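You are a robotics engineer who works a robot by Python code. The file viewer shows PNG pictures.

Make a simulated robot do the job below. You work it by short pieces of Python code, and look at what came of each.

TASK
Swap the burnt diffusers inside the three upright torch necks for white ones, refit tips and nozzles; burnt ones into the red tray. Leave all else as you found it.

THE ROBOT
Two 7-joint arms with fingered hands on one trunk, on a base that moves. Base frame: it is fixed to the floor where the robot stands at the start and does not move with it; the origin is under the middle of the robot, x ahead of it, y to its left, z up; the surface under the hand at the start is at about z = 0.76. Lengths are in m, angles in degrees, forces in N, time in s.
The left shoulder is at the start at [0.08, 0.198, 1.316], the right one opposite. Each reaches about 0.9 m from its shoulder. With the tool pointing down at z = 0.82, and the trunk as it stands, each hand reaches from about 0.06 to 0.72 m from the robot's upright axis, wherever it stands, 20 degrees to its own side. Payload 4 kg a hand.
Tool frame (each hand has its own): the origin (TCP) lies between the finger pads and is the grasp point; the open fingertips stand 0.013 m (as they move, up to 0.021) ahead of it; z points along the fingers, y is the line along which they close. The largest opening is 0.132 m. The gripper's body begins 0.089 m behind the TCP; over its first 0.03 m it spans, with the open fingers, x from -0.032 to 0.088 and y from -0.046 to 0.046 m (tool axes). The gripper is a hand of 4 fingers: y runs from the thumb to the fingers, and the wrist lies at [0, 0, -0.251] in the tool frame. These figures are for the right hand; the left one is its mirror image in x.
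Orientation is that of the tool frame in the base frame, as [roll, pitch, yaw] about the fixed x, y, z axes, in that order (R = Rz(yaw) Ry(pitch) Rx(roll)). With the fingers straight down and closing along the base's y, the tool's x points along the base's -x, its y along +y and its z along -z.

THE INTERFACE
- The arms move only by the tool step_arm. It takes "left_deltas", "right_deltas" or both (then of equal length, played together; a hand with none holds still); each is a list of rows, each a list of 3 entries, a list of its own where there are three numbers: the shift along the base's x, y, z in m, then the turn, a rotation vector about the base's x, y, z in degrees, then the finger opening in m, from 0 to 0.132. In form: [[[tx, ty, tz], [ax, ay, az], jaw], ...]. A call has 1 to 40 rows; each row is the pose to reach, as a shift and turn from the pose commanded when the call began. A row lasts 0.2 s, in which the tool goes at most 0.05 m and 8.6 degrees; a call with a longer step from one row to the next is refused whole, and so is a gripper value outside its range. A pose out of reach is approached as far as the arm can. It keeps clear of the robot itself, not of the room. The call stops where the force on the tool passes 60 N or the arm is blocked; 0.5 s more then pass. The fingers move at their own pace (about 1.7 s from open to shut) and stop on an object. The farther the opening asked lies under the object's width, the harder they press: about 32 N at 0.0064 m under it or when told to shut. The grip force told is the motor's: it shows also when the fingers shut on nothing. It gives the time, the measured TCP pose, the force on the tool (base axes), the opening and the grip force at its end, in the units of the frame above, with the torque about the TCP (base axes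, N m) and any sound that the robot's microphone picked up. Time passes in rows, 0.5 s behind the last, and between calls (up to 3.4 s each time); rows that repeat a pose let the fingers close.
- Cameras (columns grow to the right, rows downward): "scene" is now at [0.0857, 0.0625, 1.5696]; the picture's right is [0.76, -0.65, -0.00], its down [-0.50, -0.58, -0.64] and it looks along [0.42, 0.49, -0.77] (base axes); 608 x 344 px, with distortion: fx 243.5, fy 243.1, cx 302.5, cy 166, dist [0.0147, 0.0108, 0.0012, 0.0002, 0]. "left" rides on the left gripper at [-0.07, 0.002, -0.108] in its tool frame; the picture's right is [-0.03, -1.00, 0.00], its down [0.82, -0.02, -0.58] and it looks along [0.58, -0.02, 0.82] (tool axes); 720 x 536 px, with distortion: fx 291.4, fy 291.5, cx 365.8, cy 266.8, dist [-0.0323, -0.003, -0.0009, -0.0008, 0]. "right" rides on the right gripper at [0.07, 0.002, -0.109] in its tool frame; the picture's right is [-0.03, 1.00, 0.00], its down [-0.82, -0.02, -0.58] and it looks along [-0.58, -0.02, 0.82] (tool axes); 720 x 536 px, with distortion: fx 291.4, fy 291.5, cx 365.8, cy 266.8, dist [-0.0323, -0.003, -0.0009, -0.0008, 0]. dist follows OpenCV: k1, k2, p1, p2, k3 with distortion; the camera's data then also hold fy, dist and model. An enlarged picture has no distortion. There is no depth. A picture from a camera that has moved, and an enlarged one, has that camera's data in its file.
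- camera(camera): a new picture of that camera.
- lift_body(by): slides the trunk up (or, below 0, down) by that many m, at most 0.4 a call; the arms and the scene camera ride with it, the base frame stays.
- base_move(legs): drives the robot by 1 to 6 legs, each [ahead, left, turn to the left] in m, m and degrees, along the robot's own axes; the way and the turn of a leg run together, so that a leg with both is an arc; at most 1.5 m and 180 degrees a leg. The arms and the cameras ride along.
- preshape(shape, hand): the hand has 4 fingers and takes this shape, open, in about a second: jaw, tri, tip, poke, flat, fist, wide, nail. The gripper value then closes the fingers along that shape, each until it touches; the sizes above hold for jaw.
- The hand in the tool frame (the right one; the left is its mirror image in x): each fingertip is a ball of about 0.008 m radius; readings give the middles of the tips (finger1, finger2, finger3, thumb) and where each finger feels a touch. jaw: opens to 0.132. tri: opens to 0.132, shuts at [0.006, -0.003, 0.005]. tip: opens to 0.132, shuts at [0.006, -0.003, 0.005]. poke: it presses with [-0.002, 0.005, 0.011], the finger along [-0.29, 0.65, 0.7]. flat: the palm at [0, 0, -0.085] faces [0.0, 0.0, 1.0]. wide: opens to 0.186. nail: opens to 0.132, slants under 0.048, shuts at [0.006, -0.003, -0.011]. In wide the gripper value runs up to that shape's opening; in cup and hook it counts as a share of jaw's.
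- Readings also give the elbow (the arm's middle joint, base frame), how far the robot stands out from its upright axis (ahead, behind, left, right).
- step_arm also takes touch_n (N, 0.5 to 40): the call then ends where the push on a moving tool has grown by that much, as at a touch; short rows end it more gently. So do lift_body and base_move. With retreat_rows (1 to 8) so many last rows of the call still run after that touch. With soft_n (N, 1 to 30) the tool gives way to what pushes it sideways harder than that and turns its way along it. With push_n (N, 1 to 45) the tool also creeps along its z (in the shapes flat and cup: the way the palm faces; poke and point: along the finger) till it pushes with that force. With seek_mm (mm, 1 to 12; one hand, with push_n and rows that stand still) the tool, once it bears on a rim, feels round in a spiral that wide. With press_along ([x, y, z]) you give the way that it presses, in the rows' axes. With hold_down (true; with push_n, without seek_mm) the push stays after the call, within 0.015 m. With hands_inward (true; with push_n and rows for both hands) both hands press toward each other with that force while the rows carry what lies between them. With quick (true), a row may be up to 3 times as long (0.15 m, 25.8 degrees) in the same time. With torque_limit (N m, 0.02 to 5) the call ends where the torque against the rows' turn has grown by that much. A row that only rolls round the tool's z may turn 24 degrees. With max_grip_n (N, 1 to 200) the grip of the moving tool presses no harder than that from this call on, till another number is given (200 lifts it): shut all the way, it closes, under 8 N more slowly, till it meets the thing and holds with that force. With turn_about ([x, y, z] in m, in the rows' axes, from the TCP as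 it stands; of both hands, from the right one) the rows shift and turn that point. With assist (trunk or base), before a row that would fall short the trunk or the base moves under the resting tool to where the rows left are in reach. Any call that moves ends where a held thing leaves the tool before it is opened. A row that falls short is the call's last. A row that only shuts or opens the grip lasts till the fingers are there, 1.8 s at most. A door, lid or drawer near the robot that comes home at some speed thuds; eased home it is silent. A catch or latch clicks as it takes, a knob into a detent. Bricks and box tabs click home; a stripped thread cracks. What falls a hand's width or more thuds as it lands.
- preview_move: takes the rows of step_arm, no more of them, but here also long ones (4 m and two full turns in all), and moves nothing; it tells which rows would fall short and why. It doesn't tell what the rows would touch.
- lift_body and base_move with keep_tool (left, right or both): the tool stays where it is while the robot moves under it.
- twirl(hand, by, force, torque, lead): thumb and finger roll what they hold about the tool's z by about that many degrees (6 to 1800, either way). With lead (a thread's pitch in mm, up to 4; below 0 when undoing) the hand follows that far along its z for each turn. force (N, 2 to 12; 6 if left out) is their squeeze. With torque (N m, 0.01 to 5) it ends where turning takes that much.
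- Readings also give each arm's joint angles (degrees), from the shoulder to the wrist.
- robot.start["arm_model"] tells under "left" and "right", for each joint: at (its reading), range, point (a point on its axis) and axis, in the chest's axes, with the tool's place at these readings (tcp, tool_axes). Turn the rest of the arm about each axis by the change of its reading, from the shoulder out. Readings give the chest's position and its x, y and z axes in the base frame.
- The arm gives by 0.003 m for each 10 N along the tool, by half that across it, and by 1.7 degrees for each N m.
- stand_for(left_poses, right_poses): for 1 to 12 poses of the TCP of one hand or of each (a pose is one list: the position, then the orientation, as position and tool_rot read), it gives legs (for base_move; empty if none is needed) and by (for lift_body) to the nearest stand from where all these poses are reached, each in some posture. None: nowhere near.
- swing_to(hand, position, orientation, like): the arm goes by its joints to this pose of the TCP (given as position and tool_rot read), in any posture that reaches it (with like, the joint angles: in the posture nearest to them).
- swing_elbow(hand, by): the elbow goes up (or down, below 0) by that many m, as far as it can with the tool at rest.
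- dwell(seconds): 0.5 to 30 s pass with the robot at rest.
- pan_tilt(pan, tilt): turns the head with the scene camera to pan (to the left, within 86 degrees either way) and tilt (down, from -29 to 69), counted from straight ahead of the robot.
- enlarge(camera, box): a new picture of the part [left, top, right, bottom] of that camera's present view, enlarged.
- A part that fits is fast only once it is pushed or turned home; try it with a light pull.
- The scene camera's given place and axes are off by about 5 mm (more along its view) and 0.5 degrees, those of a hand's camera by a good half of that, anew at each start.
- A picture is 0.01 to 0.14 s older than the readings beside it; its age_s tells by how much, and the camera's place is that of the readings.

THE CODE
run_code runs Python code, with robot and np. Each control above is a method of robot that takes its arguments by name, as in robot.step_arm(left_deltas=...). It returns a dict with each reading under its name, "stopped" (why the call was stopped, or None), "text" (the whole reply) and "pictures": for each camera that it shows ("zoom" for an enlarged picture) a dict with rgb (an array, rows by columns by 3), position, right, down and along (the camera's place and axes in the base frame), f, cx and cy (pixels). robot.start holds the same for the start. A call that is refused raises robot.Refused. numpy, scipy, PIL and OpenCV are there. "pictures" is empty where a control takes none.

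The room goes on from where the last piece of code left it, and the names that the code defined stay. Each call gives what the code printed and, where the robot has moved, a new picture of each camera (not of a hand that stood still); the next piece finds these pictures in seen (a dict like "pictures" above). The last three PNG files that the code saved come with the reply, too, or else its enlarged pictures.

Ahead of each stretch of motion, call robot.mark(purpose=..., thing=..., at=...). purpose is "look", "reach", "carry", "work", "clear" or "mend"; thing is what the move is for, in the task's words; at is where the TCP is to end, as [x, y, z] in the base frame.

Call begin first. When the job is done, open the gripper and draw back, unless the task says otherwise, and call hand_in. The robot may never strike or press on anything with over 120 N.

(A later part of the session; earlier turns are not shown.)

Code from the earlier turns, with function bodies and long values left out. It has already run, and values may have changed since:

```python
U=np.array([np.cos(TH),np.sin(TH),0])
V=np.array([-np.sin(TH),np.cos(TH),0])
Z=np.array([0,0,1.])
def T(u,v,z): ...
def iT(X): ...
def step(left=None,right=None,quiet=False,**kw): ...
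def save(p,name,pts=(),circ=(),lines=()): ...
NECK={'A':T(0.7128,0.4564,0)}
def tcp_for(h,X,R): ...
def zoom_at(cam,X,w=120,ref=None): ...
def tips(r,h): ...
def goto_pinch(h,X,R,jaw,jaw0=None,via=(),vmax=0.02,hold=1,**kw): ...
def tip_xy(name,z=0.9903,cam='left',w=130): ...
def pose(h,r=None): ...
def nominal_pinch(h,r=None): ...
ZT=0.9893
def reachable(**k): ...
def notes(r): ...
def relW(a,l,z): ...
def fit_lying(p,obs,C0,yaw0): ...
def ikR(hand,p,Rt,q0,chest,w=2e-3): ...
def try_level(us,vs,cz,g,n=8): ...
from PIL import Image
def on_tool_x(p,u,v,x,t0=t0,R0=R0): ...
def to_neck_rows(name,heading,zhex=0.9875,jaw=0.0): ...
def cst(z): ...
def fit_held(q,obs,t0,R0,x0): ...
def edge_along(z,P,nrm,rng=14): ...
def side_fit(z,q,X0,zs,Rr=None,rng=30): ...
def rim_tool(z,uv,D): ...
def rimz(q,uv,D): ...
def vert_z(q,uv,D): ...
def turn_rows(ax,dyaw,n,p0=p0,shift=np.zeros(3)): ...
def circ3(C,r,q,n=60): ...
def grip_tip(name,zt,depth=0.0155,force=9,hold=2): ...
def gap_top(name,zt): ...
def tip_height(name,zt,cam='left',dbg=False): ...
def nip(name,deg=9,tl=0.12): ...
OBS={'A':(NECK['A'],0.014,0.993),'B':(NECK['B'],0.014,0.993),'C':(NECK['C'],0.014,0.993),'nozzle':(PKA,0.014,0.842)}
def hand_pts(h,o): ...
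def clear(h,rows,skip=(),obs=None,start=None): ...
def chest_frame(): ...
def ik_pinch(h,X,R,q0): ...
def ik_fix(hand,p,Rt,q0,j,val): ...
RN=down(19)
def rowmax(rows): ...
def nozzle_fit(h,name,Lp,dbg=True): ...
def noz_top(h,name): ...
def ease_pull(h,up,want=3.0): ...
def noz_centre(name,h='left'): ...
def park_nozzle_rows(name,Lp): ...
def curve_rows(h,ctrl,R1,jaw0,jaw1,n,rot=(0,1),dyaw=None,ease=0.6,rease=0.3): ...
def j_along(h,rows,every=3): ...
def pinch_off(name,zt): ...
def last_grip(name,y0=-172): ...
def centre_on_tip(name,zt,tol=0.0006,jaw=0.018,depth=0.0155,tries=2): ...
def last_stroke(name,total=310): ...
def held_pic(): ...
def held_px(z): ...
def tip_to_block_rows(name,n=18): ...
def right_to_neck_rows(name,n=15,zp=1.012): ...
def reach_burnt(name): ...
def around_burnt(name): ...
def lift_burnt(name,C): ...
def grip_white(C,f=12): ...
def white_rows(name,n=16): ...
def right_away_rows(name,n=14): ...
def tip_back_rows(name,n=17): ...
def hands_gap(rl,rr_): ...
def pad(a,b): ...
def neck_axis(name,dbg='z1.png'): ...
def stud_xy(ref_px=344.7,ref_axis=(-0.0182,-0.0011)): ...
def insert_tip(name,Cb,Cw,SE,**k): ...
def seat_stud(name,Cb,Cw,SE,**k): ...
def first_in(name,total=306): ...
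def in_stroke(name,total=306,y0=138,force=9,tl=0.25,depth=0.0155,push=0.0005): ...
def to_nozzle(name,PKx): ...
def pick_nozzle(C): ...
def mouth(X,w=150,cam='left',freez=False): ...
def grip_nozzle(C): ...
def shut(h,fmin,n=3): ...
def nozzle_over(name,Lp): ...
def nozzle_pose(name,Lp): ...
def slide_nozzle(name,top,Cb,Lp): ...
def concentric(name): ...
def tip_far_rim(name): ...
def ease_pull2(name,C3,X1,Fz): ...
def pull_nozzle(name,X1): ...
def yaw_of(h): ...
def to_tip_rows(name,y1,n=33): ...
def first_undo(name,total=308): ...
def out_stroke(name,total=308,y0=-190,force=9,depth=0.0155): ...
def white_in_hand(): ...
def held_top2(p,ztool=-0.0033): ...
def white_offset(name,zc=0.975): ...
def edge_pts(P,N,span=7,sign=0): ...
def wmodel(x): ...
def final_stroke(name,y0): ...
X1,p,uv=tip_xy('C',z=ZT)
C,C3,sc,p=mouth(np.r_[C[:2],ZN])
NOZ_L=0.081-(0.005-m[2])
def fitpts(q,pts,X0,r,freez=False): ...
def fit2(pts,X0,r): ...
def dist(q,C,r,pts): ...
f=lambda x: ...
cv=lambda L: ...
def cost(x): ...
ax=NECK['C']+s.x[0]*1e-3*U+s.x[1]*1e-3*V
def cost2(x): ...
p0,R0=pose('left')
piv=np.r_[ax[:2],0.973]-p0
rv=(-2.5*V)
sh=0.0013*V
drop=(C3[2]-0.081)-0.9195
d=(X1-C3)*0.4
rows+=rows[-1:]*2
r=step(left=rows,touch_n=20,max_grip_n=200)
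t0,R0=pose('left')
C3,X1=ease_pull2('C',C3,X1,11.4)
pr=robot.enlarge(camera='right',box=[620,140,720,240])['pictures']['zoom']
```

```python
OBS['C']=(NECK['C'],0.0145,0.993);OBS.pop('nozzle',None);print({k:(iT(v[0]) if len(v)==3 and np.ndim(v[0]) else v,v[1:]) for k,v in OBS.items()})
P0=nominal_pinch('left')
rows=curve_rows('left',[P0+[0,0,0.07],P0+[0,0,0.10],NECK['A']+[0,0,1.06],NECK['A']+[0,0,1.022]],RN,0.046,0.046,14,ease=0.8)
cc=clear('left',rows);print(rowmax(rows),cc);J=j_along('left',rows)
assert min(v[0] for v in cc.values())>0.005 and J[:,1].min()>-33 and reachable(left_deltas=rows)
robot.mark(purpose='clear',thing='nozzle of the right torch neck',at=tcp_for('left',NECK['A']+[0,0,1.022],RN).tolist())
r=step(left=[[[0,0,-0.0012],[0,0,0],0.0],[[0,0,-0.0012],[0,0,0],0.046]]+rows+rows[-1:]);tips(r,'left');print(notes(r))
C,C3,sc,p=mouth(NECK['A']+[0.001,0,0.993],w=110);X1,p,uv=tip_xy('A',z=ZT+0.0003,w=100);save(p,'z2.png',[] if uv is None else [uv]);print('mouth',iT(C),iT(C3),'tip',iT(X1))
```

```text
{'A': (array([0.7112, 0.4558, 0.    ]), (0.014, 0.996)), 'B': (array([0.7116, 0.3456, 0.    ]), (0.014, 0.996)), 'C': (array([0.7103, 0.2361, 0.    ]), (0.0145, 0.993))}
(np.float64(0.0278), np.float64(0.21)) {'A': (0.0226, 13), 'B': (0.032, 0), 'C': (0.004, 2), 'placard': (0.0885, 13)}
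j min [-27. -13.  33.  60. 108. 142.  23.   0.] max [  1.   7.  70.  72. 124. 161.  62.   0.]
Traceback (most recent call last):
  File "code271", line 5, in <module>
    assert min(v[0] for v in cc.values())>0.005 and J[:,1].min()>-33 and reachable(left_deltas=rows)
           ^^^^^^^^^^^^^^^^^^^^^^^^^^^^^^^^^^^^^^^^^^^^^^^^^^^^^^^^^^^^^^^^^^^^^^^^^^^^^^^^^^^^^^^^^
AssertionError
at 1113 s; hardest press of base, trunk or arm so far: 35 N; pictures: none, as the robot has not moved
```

```python
rows=curve_rows('left',[P0+[0,0,0.07],P0+[0,0,0.10],NECK['A']+[0,0,1.06],NECK['A']+[0,0,1.022]],RN,0.052,0.046,14,ease=0.8)
cc=clear('left',rows);print(rowmax(rows),cc);J=j_along('left',rows)
assert min(v[0] for v in cc.values())>0.005 and J[:,1].min()>-33 and reachable(left_deltas=rows)
robot.mark(purpose='clear',thing='nozzle of the right torch neck',at=tcp_for('left',NECK['A']+[0,0,1.022],RN).tolist())
r=step(left=[[[0,0,-0.0012],[0,0,0],0.052]]+rows+rows[-1:]);tips(r,'left');print(notes(r))
C,C3,sc,p=mouth(NECK['A']+[0.001,0,0.993],w=110);X1,p,uv=tip_xy('A',z=ZT+0.0003,w=100);save(p,'z2.png',[] if uv is None else [uv]);print('mouth',iT(C),iT(C3),'tip',iT(X1))
```

```text
(np.float64(0.0278), np.float64(0.21)) {'A': (0.0226, 13), 'B': (0.0301, 0), 'C': (0.0063, 2), 'placard': (0.0885, 13)}
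j min [-27. -13.  33.  60. 108. 142.  23.   0.] max [  1.   7.  70.  72. 124. 161.  62.   0.]
t 1116.6 stopped None
  left [0.5418 0.6662 1.0274] [180.0, 0.1, 19.1] F [-0.3, 0.5, 0.0] M [-0.01, 0.01, 0.0] open 0.0473 grip 0.0
  tips [[-0.0181, 0.0308, 0.0043], [0.018, 0.0311, 0.0049], [0.0181, -0.0307, 0.0048], [-0.0198, -0.0312, 0.0049]] touch None meanF None pinch [0.7102 0.4537 1.0228]
[]
mouth [0.7134 0.4573 0.993 ] [0.7136 0.4573 0.9925] tip [0.7107 0.4576 0.9896]
at 1117 s; hardest press of base, trunk or arm so far: 35 N; pictures: scene, left, ring.png, z2.png
```

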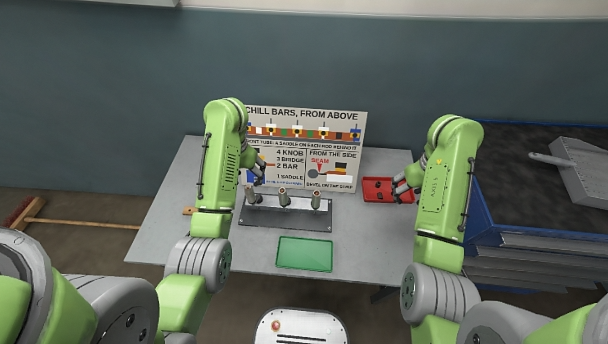

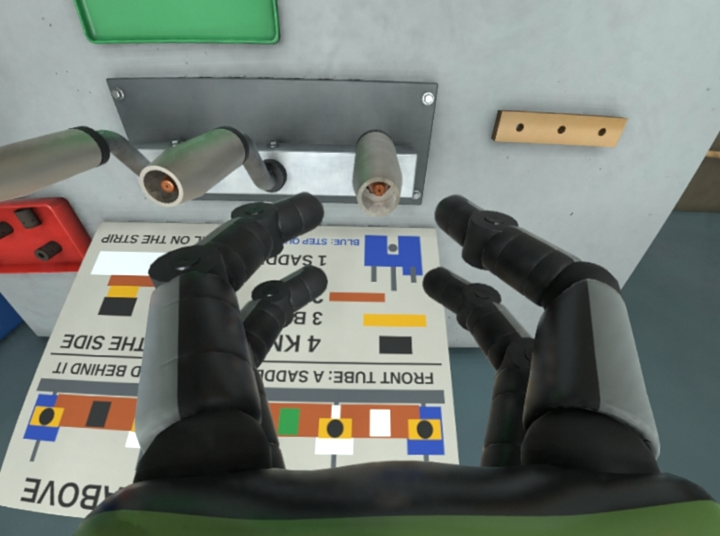

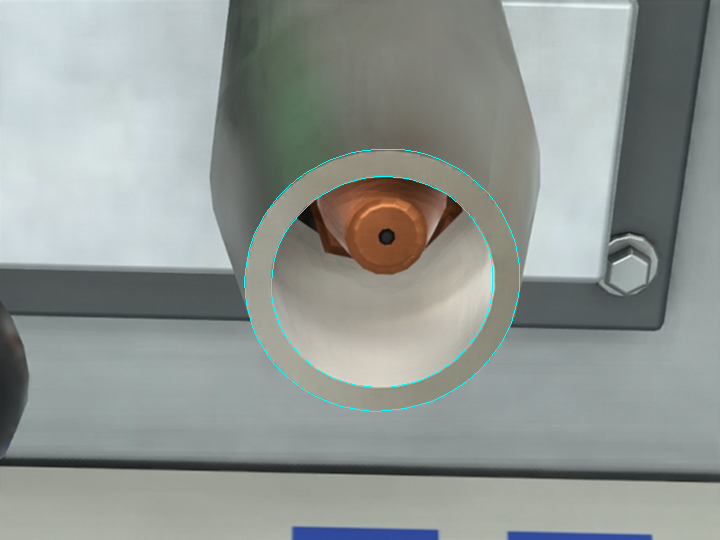

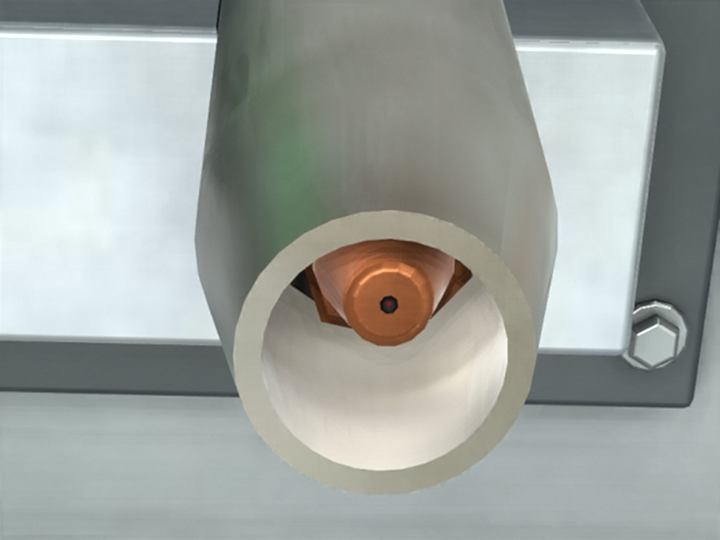

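```python
Xg=np.r_[(X1+(C3-X1)*0.62)[:2],0.962]
robot.mark(purpose='mend',thing='nozzle of the left torch neck (leans 2 degrees)',at=tcp_for('left',Xg,RN).tolist())
r=step(left=goto_pinch('left',Xg,RN,0.042,jaw0=0.046,vmax=0.014,hold=2));tips(r,'left')
C3,X1=concentric('A');t0,R0=pose('left');Xg=np.r_[(X1+(C3-X1)*0.62)[:2],nominal_pinch('left')[2]];print('axis in hand',R0.inv().apply(Xg-t0),iT(nominal_pinch('left')))
```

```text
t 1119.1 stopped None
  left [0.5469 0.6661 0.9691] [180.0, 0.0, 19.1] F [-0.8, 0.2, 0.1] M [0.0, 0.0, -0.01] open 0.0404 grip 0.0
  tips [[-0.0182, 0.0287, 0.006], [0.0175, 0.0288, 0.0062], [0.0182, -0.0294, 0.0042], [-0.0191, -0.0288, 0.0058]] touch None meanF [0.1, 0.12, -0.17] pinch [0.7153 0.4518 0.9632]
mouth [0.7149 0.457  0.9919] tip [0.7116 0.4572 0.9896]
axis in hand [-0.0189 -0.0017  0.005 ] [0.7142 0.4563 0.9631]
at 1119 s; hardest press of base, trunk or arm so far: 35 N; pictures: scene, left, ring.png, z2.png
```

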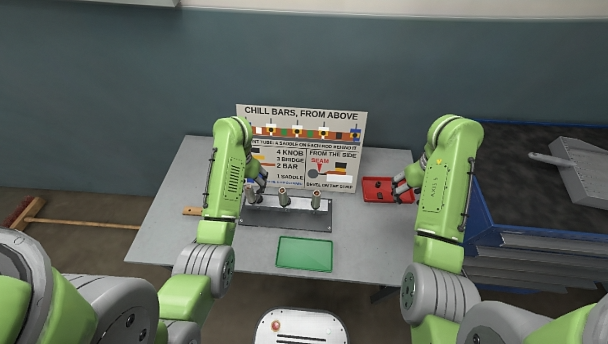

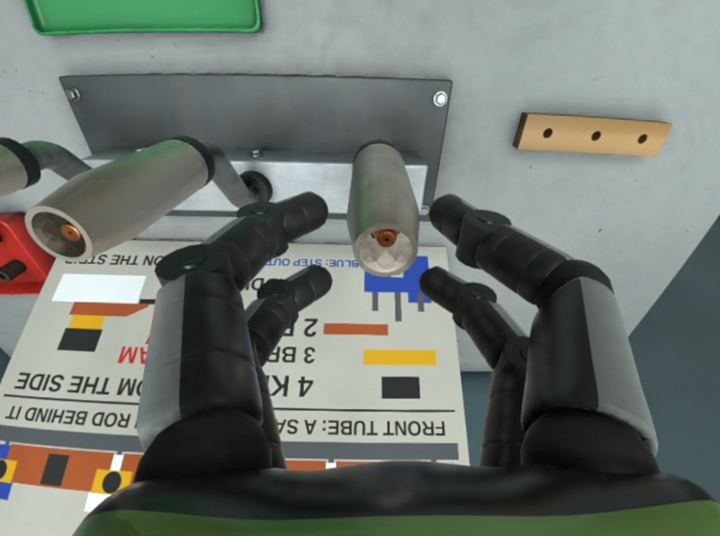

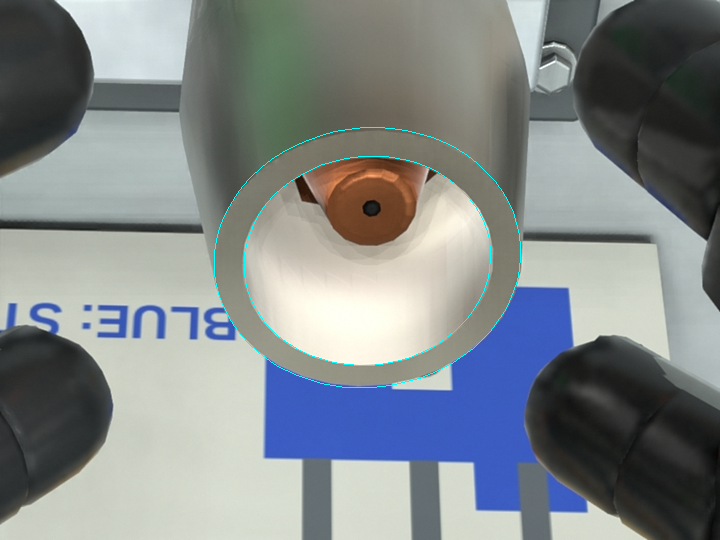

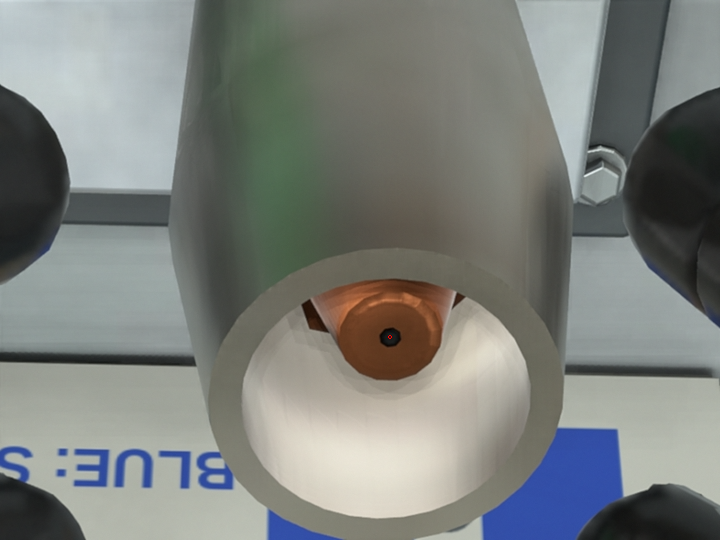

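```python
d0=0.0007*V-0.0004*U
r=step(left=[[d0.tolist(),[0,0,0],0.034]]+[[d0.tolist(),[0,0,0],0.0]]*4,max_grip_n=22);tips(r,'left')
C3,X1=concentric('A')
e=(X1-C3);e[2]=0;rv=np.degrees(np.cross(Z,e)/0.078);print('tilt back',rv,np.linalg.norm(rv))
p0,R0=pose('left');piv=np.r_[X1[:2],0.915]-p0
robot.mark(purpose='mend',thing='nozzle of the left torch neck (set straight)',at=(p0+e*0.65-[0,0,0.002]).tolist())
rows=[[[0,0,-0.0025*t],(rv*0.9*t).tolist(),0.0] for t in (0.25,0.5,0.75,1,1,1,1)]
r=step(left=rows,turn_about=piv.tolist(),touch_n=15);tips(r,'left');print(notes(r))
C3,X1=concentric('A')
```

```text
t 1121.1 stopped None
  left [0.5436 0.6675 0.9676] [180.0, 0.0, 19.1] F [-0.2, -0.2, -0.8] M [0.05, 0.0, -0.01] open 0.0214 grip 0.1
  tips [[-0.0178, 0.0235, 0.0054], [0.018, 0.0058, 0.0059], [0.0175, -0.0059, 0.0055], [-0.0198, -0.0256, 0.0049]] touch None meanF [0.2, -0.25, -0.09] pinch [0.7125 0.4552 0.9625]
mouth [0.7149 0.4561 0.9919] tip [0.7115 0.4563 0.9896]
tilt back [ 0.6609 -2.3952  0.    ] 2.4846759369724074
t 1122.8 stopped None
  left [0.5426 0.6683 0.9687] [179.8, -2.4, 19.1] F [-0.2, -0.6, 2.8] M [-0.02, 0.02, 0.0] open 0.0168 grip 21.7
  tips [[-0.0178, 0.018, 0.0036], [0.0183, 0.0034, 0.0055], [0.0182, -0.0053, 0.0051], [-0.019, -0.0205, 0.004]] touch [[-0.0175, 0.0136, 0.0033], None, None, [-0.017, -0.0154, 0.0044]] meanF [0.0, -0.78, 3.22] pinch [0.7124 0.4564 0.9641]
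[]
mouth [0.7147 0.4579 0.9918] tip [0.7115 0.4574 0.9896]
at 1123 s; hardest press of base, trunk or arm so far: 35 N; pictures: scene, left, ring.png, z2.png
```

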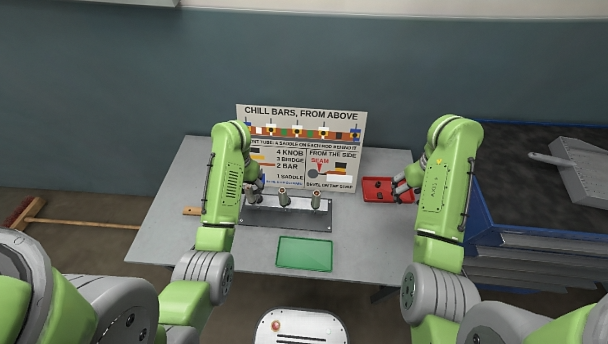

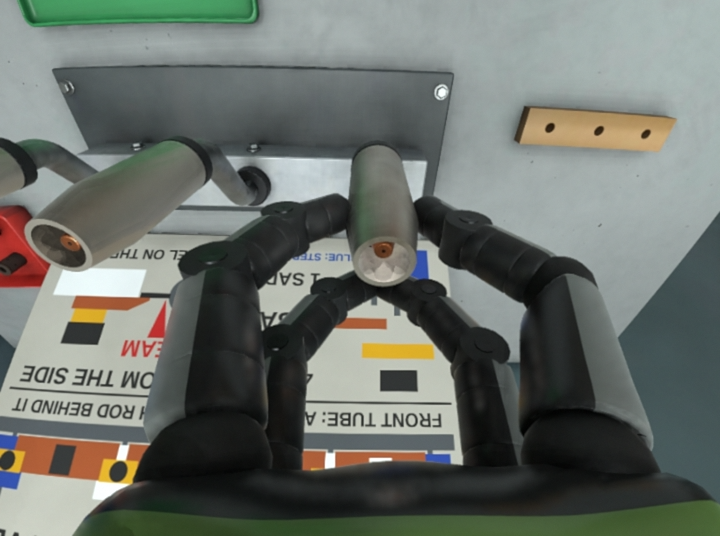

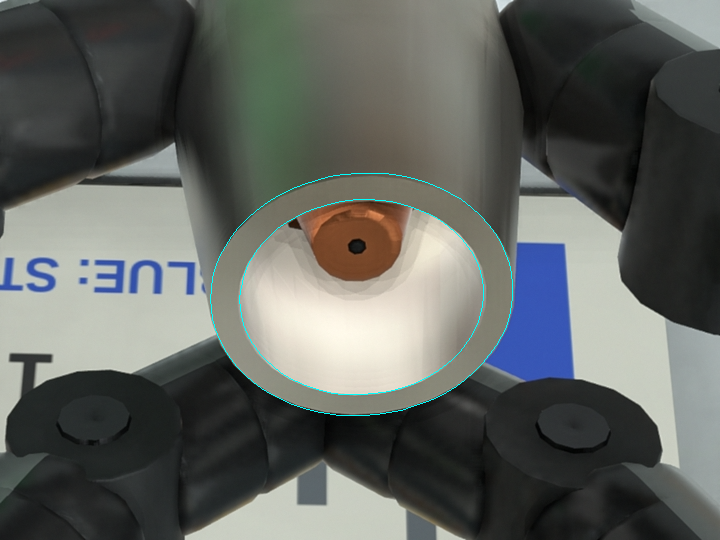

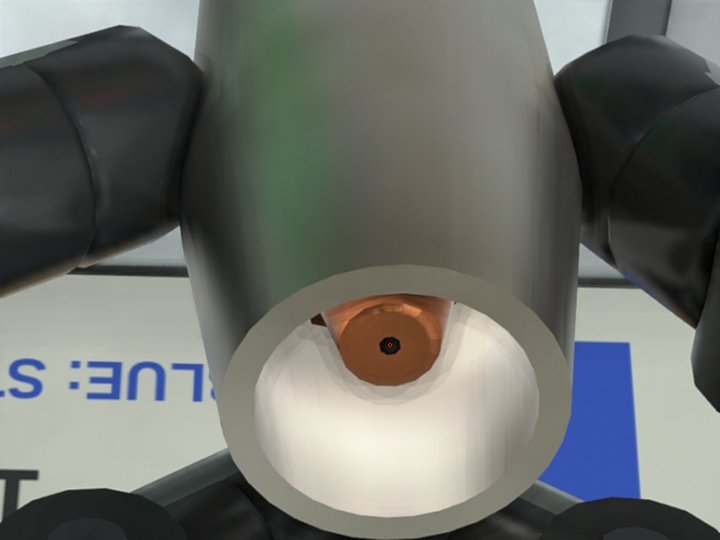

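```python
e=(X1-C3);e[2]=0;d=e*0.68+[0,0,-0.0008]
r=step(left=[[(d*t).tolist(),[0,0,0],0.0] for t in (0.3,0.65,1,1,1,1)],touch_n=12);tips(r,'left');print(notes(r))
C3,X1=concentric('A')
```

```text
t 1124.2 stopped None
  left [0.5416 0.6659 0.9669] [179.9, -2.4, 19.1] F [0.8, 1.0, 2.4] M [0.03, 0.05, 0.0] open 0.0168 grip 22.3
  tips [[-0.0178, 0.018, 0.0036], [0.0183, 0.0034, 0.0055], [0.0182, -0.0053, 0.0051], [-0.0178, -0.0201, 0.0041]] touch [[-0.0176, 0.0143, 0.0034], None, None, [-0.0173, -0.0156, 0.0039]] meanF [1.57, 1.29, 3.51] pinch [0.7113 0.4543 0.9623]
[]
mouth [0.712  0.4552 0.9927] tip [0.7114 0.4553 0.9896]
at 1124 s; hardest press of base, trunk or arm so far: 35 N; pictures: scene, ring.png, z2.png
```

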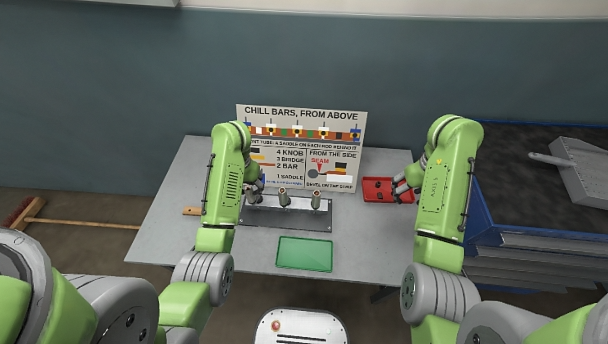

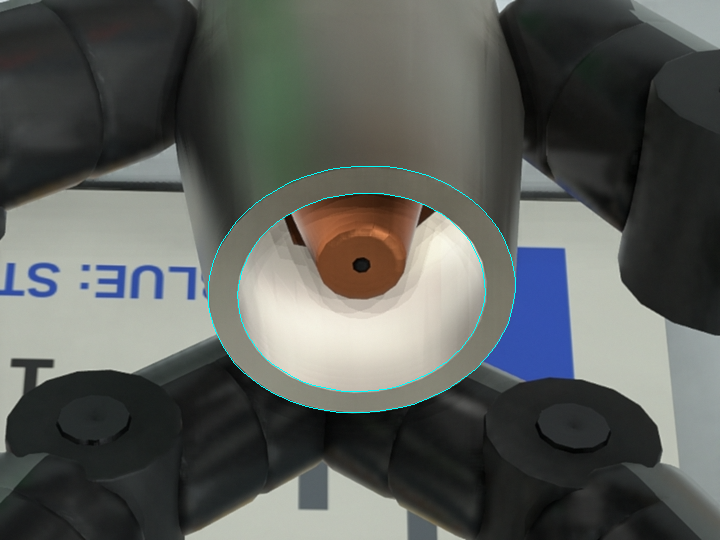

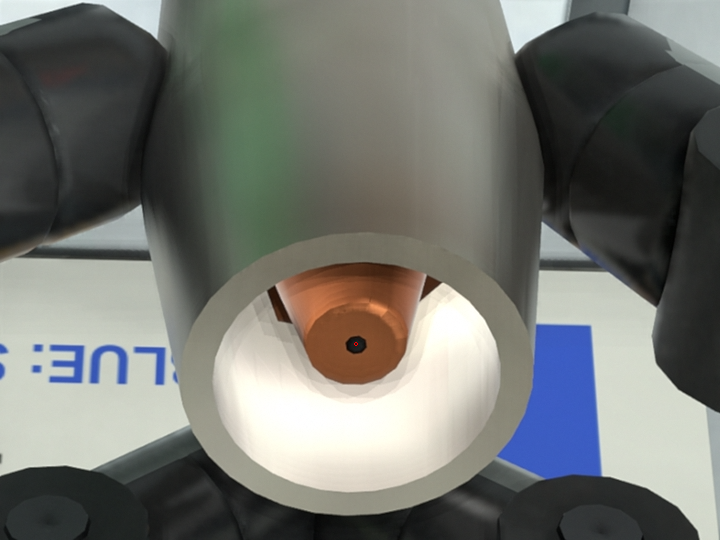

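```python
robot.mark(purpose='work',thing='nozzle of the left torch neck (light pull to check)',at=(pose('left')[0]+[0,0,0.002]).tolist())
C3,X1=ease_pull2('A',C3,X1,3.5)
```

```text
t 1125.6 stopped None
  left [0.5402 0.6671 0.9683] [179.8, -2.4, 19.1] F [2.0, 0.3, -2.6] M [-0.01, -0.02, 0.02] open 0.0163 grip 21.6
  F [2.06, -0.31, -2.47] []
mouth [0.7104 0.456  0.9931] tip [0.7115 0.4559 0.9896]
at 1126 s; hardest press of base, trunk or arm so far: 35 N; pictures: scene, ring.png, z2.png
```

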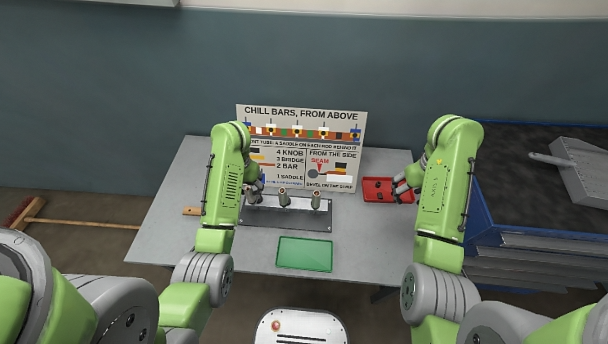

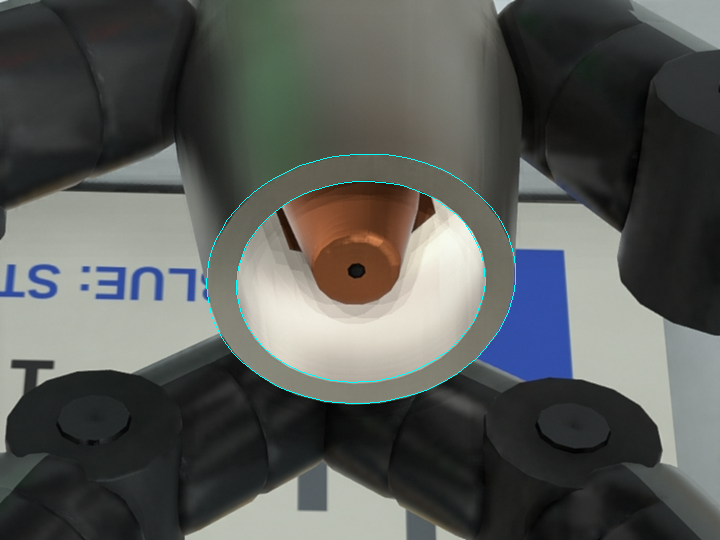

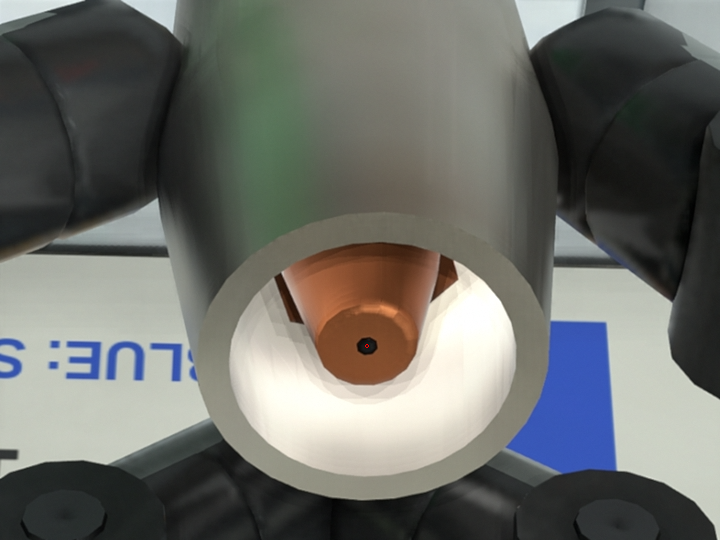

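```python
P0=nominal_pinch('left');E=T(0.69,0.65,1.06)
rows=curve_rows('left',[P0+[0,0,0.07],P0+[0,0,0.11],T(0.70,0.56,1.07),E],RN,0.052,0.06,12,ease=0.8)
cc=clear('left',rows);print(rowmax(rows),cc);J=j_along('left',rows)
assert min(v[0] for v in cc.values())>0.005 and J[:,1].min()>-33 and reachable(left_deltas=rows)
robot.mark(purpose='clear',thing='nozzle of the left torch neck',at=tcp_for('left',E,RN).tolist())
d=(0.0003*U-[0,0,0.0016]).tolist()
r=step(left=[[d,[0,0,0],0.0],[d,[0,0,0],0.0],[d,[0,0,0],0.052]]+rows+rows[-1:],max_grip_n=200);tips(r,'left');print(notes(r))
ps=zoom_at('scene',NECK['B']+[0,0,0.92],w=130);save(ps,'z1.png')
ps=zoom_at('scene',T(0.78,0.0,0.77),w=80);save(ps,'z2.png')
pr=robot.camera(camera='right')['pictures']['right'];Image.fromarray(pr['rgb']).save('r.png')
```

```text
(np.float64(0.0307), np.float64(0.23)) {'A': (0.0113, 0), 'B': (0.0336, 0), 'C': (0.1395, 0), 'placard': (0.0922, 1)}
j min [  1. -16.  49.  47. 111. 143.  -2.   0.] max [ 27.  -7.  79.  73. 124. 159.  33.   0.]
t 1130.8 stopped None
  left [0.4596 0.8442 1.0665] [179.7, 0.1, 18.9] F [0.1, 0.4, 0.8] M [0.02, -0.01, 0.0] open 0.0591 grip 0.2
  tips [[-0.018, 0.0381, 0.0047], [0.018, 0.038, 0.0049], [0.0188, -0.0377, 0.0056], [-0.0192, -0.0374, 0.0052]] touch None meanF None pinch [0.6908 0.6482 1.0616]
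[]
at 1131 s; hardest press of base, trunk or arm so far: 35 N; pictures: scene, left, z1.png, z2.png, r.png
```

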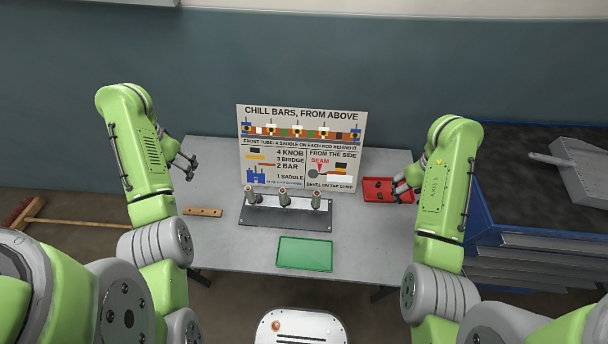

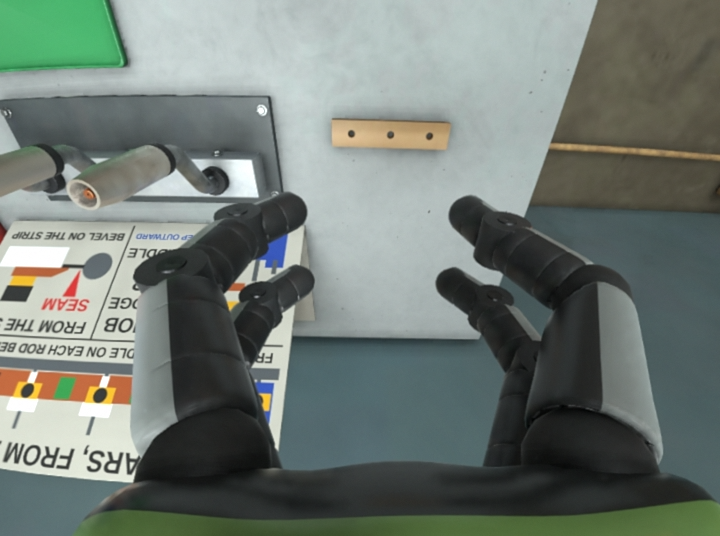

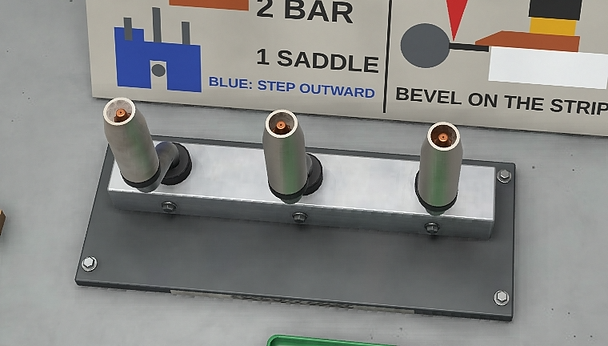

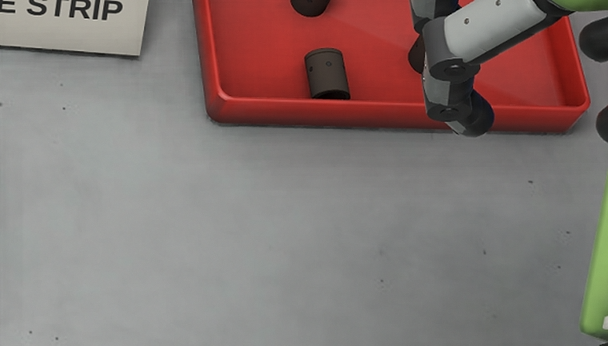

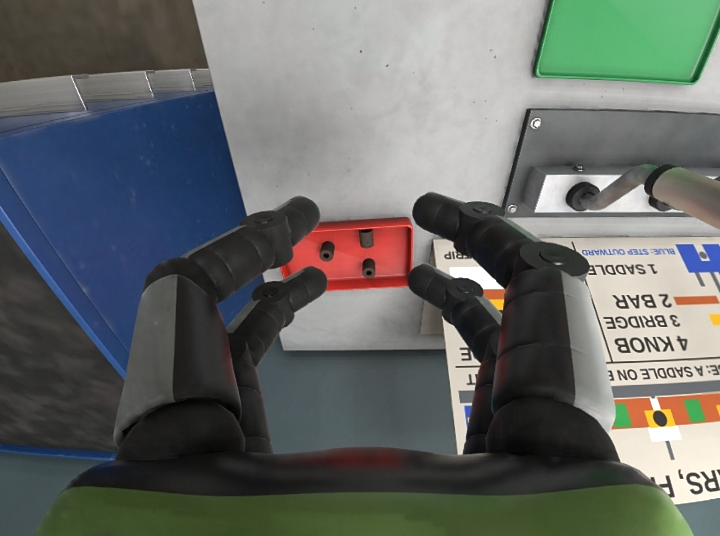

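```python
S=Image.new('RGB',(1824,344))
for i,n in enumerate('ABC'):
    ps=zoom_at('scene',NECK[n]+[0,0,0.95],w=60);S.paste(Image.fromarray(ps['rgb']).resize((608,344)),(608*i,0))
S.save('z1.png')
pl_=zoom_at('left',NECK['A']+[0,0,0.95],w=150);save(pl_,'z2.png')
pr=robot.enlarge(camera='right',box=[270,195,430,315])['pictures']['zoom'];Image.fromarray(pr['rgb']).save('r.png')
```

```text
at 1131 s; hardest press of base, trunk or arm so far: 35 N; pictures: z1.png, z2.png, r.png
```

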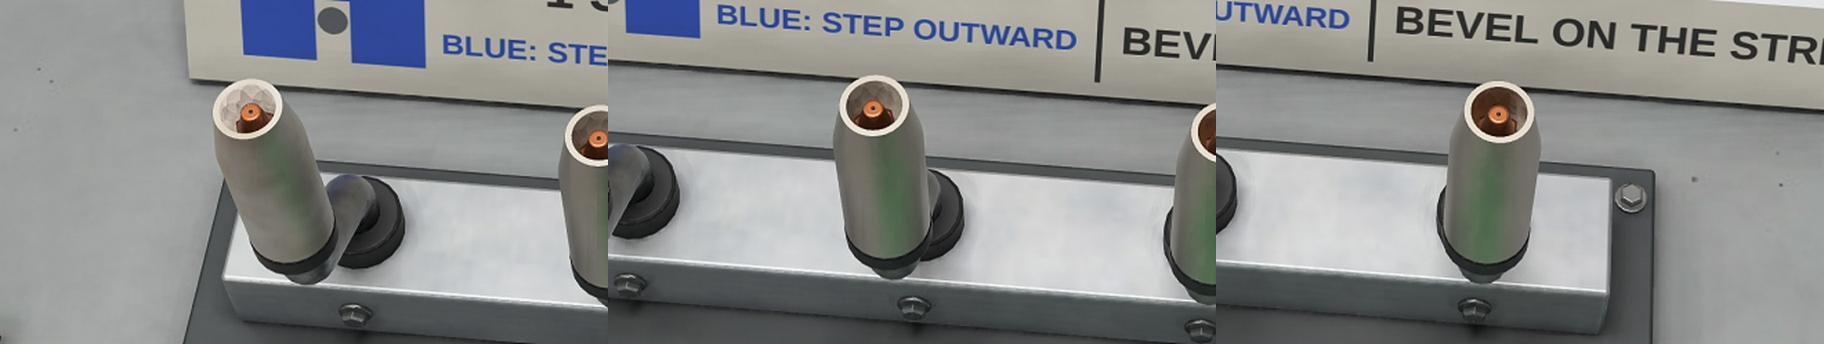

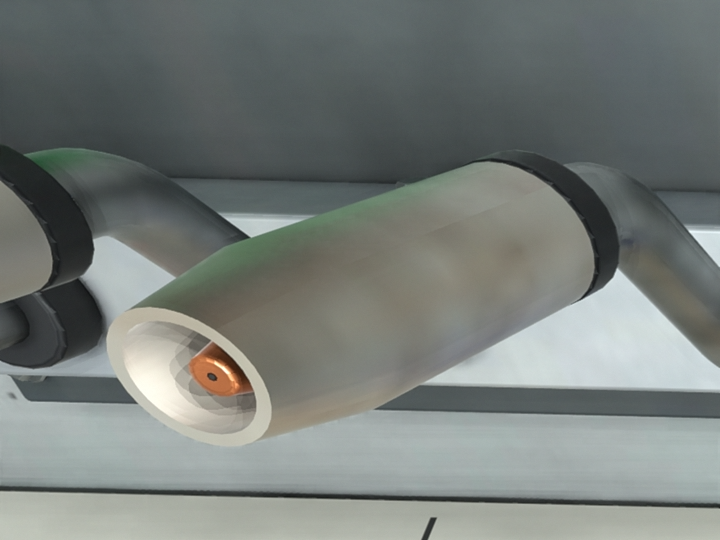

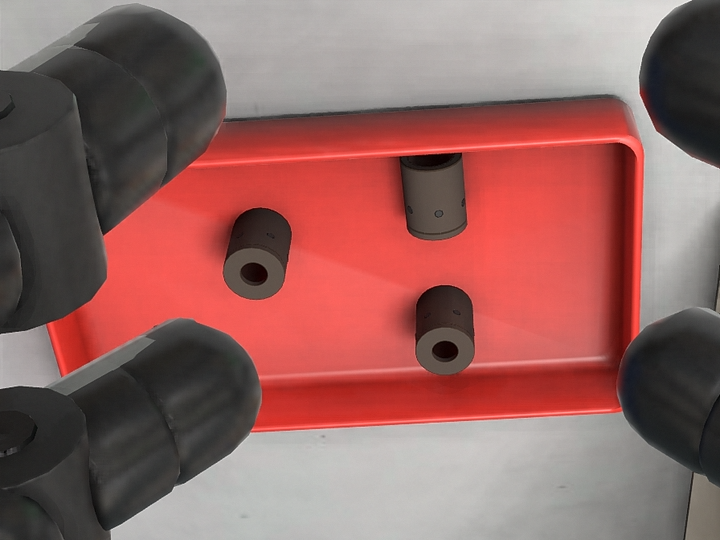

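Request:
hand_in()

```text
Handed in.
```

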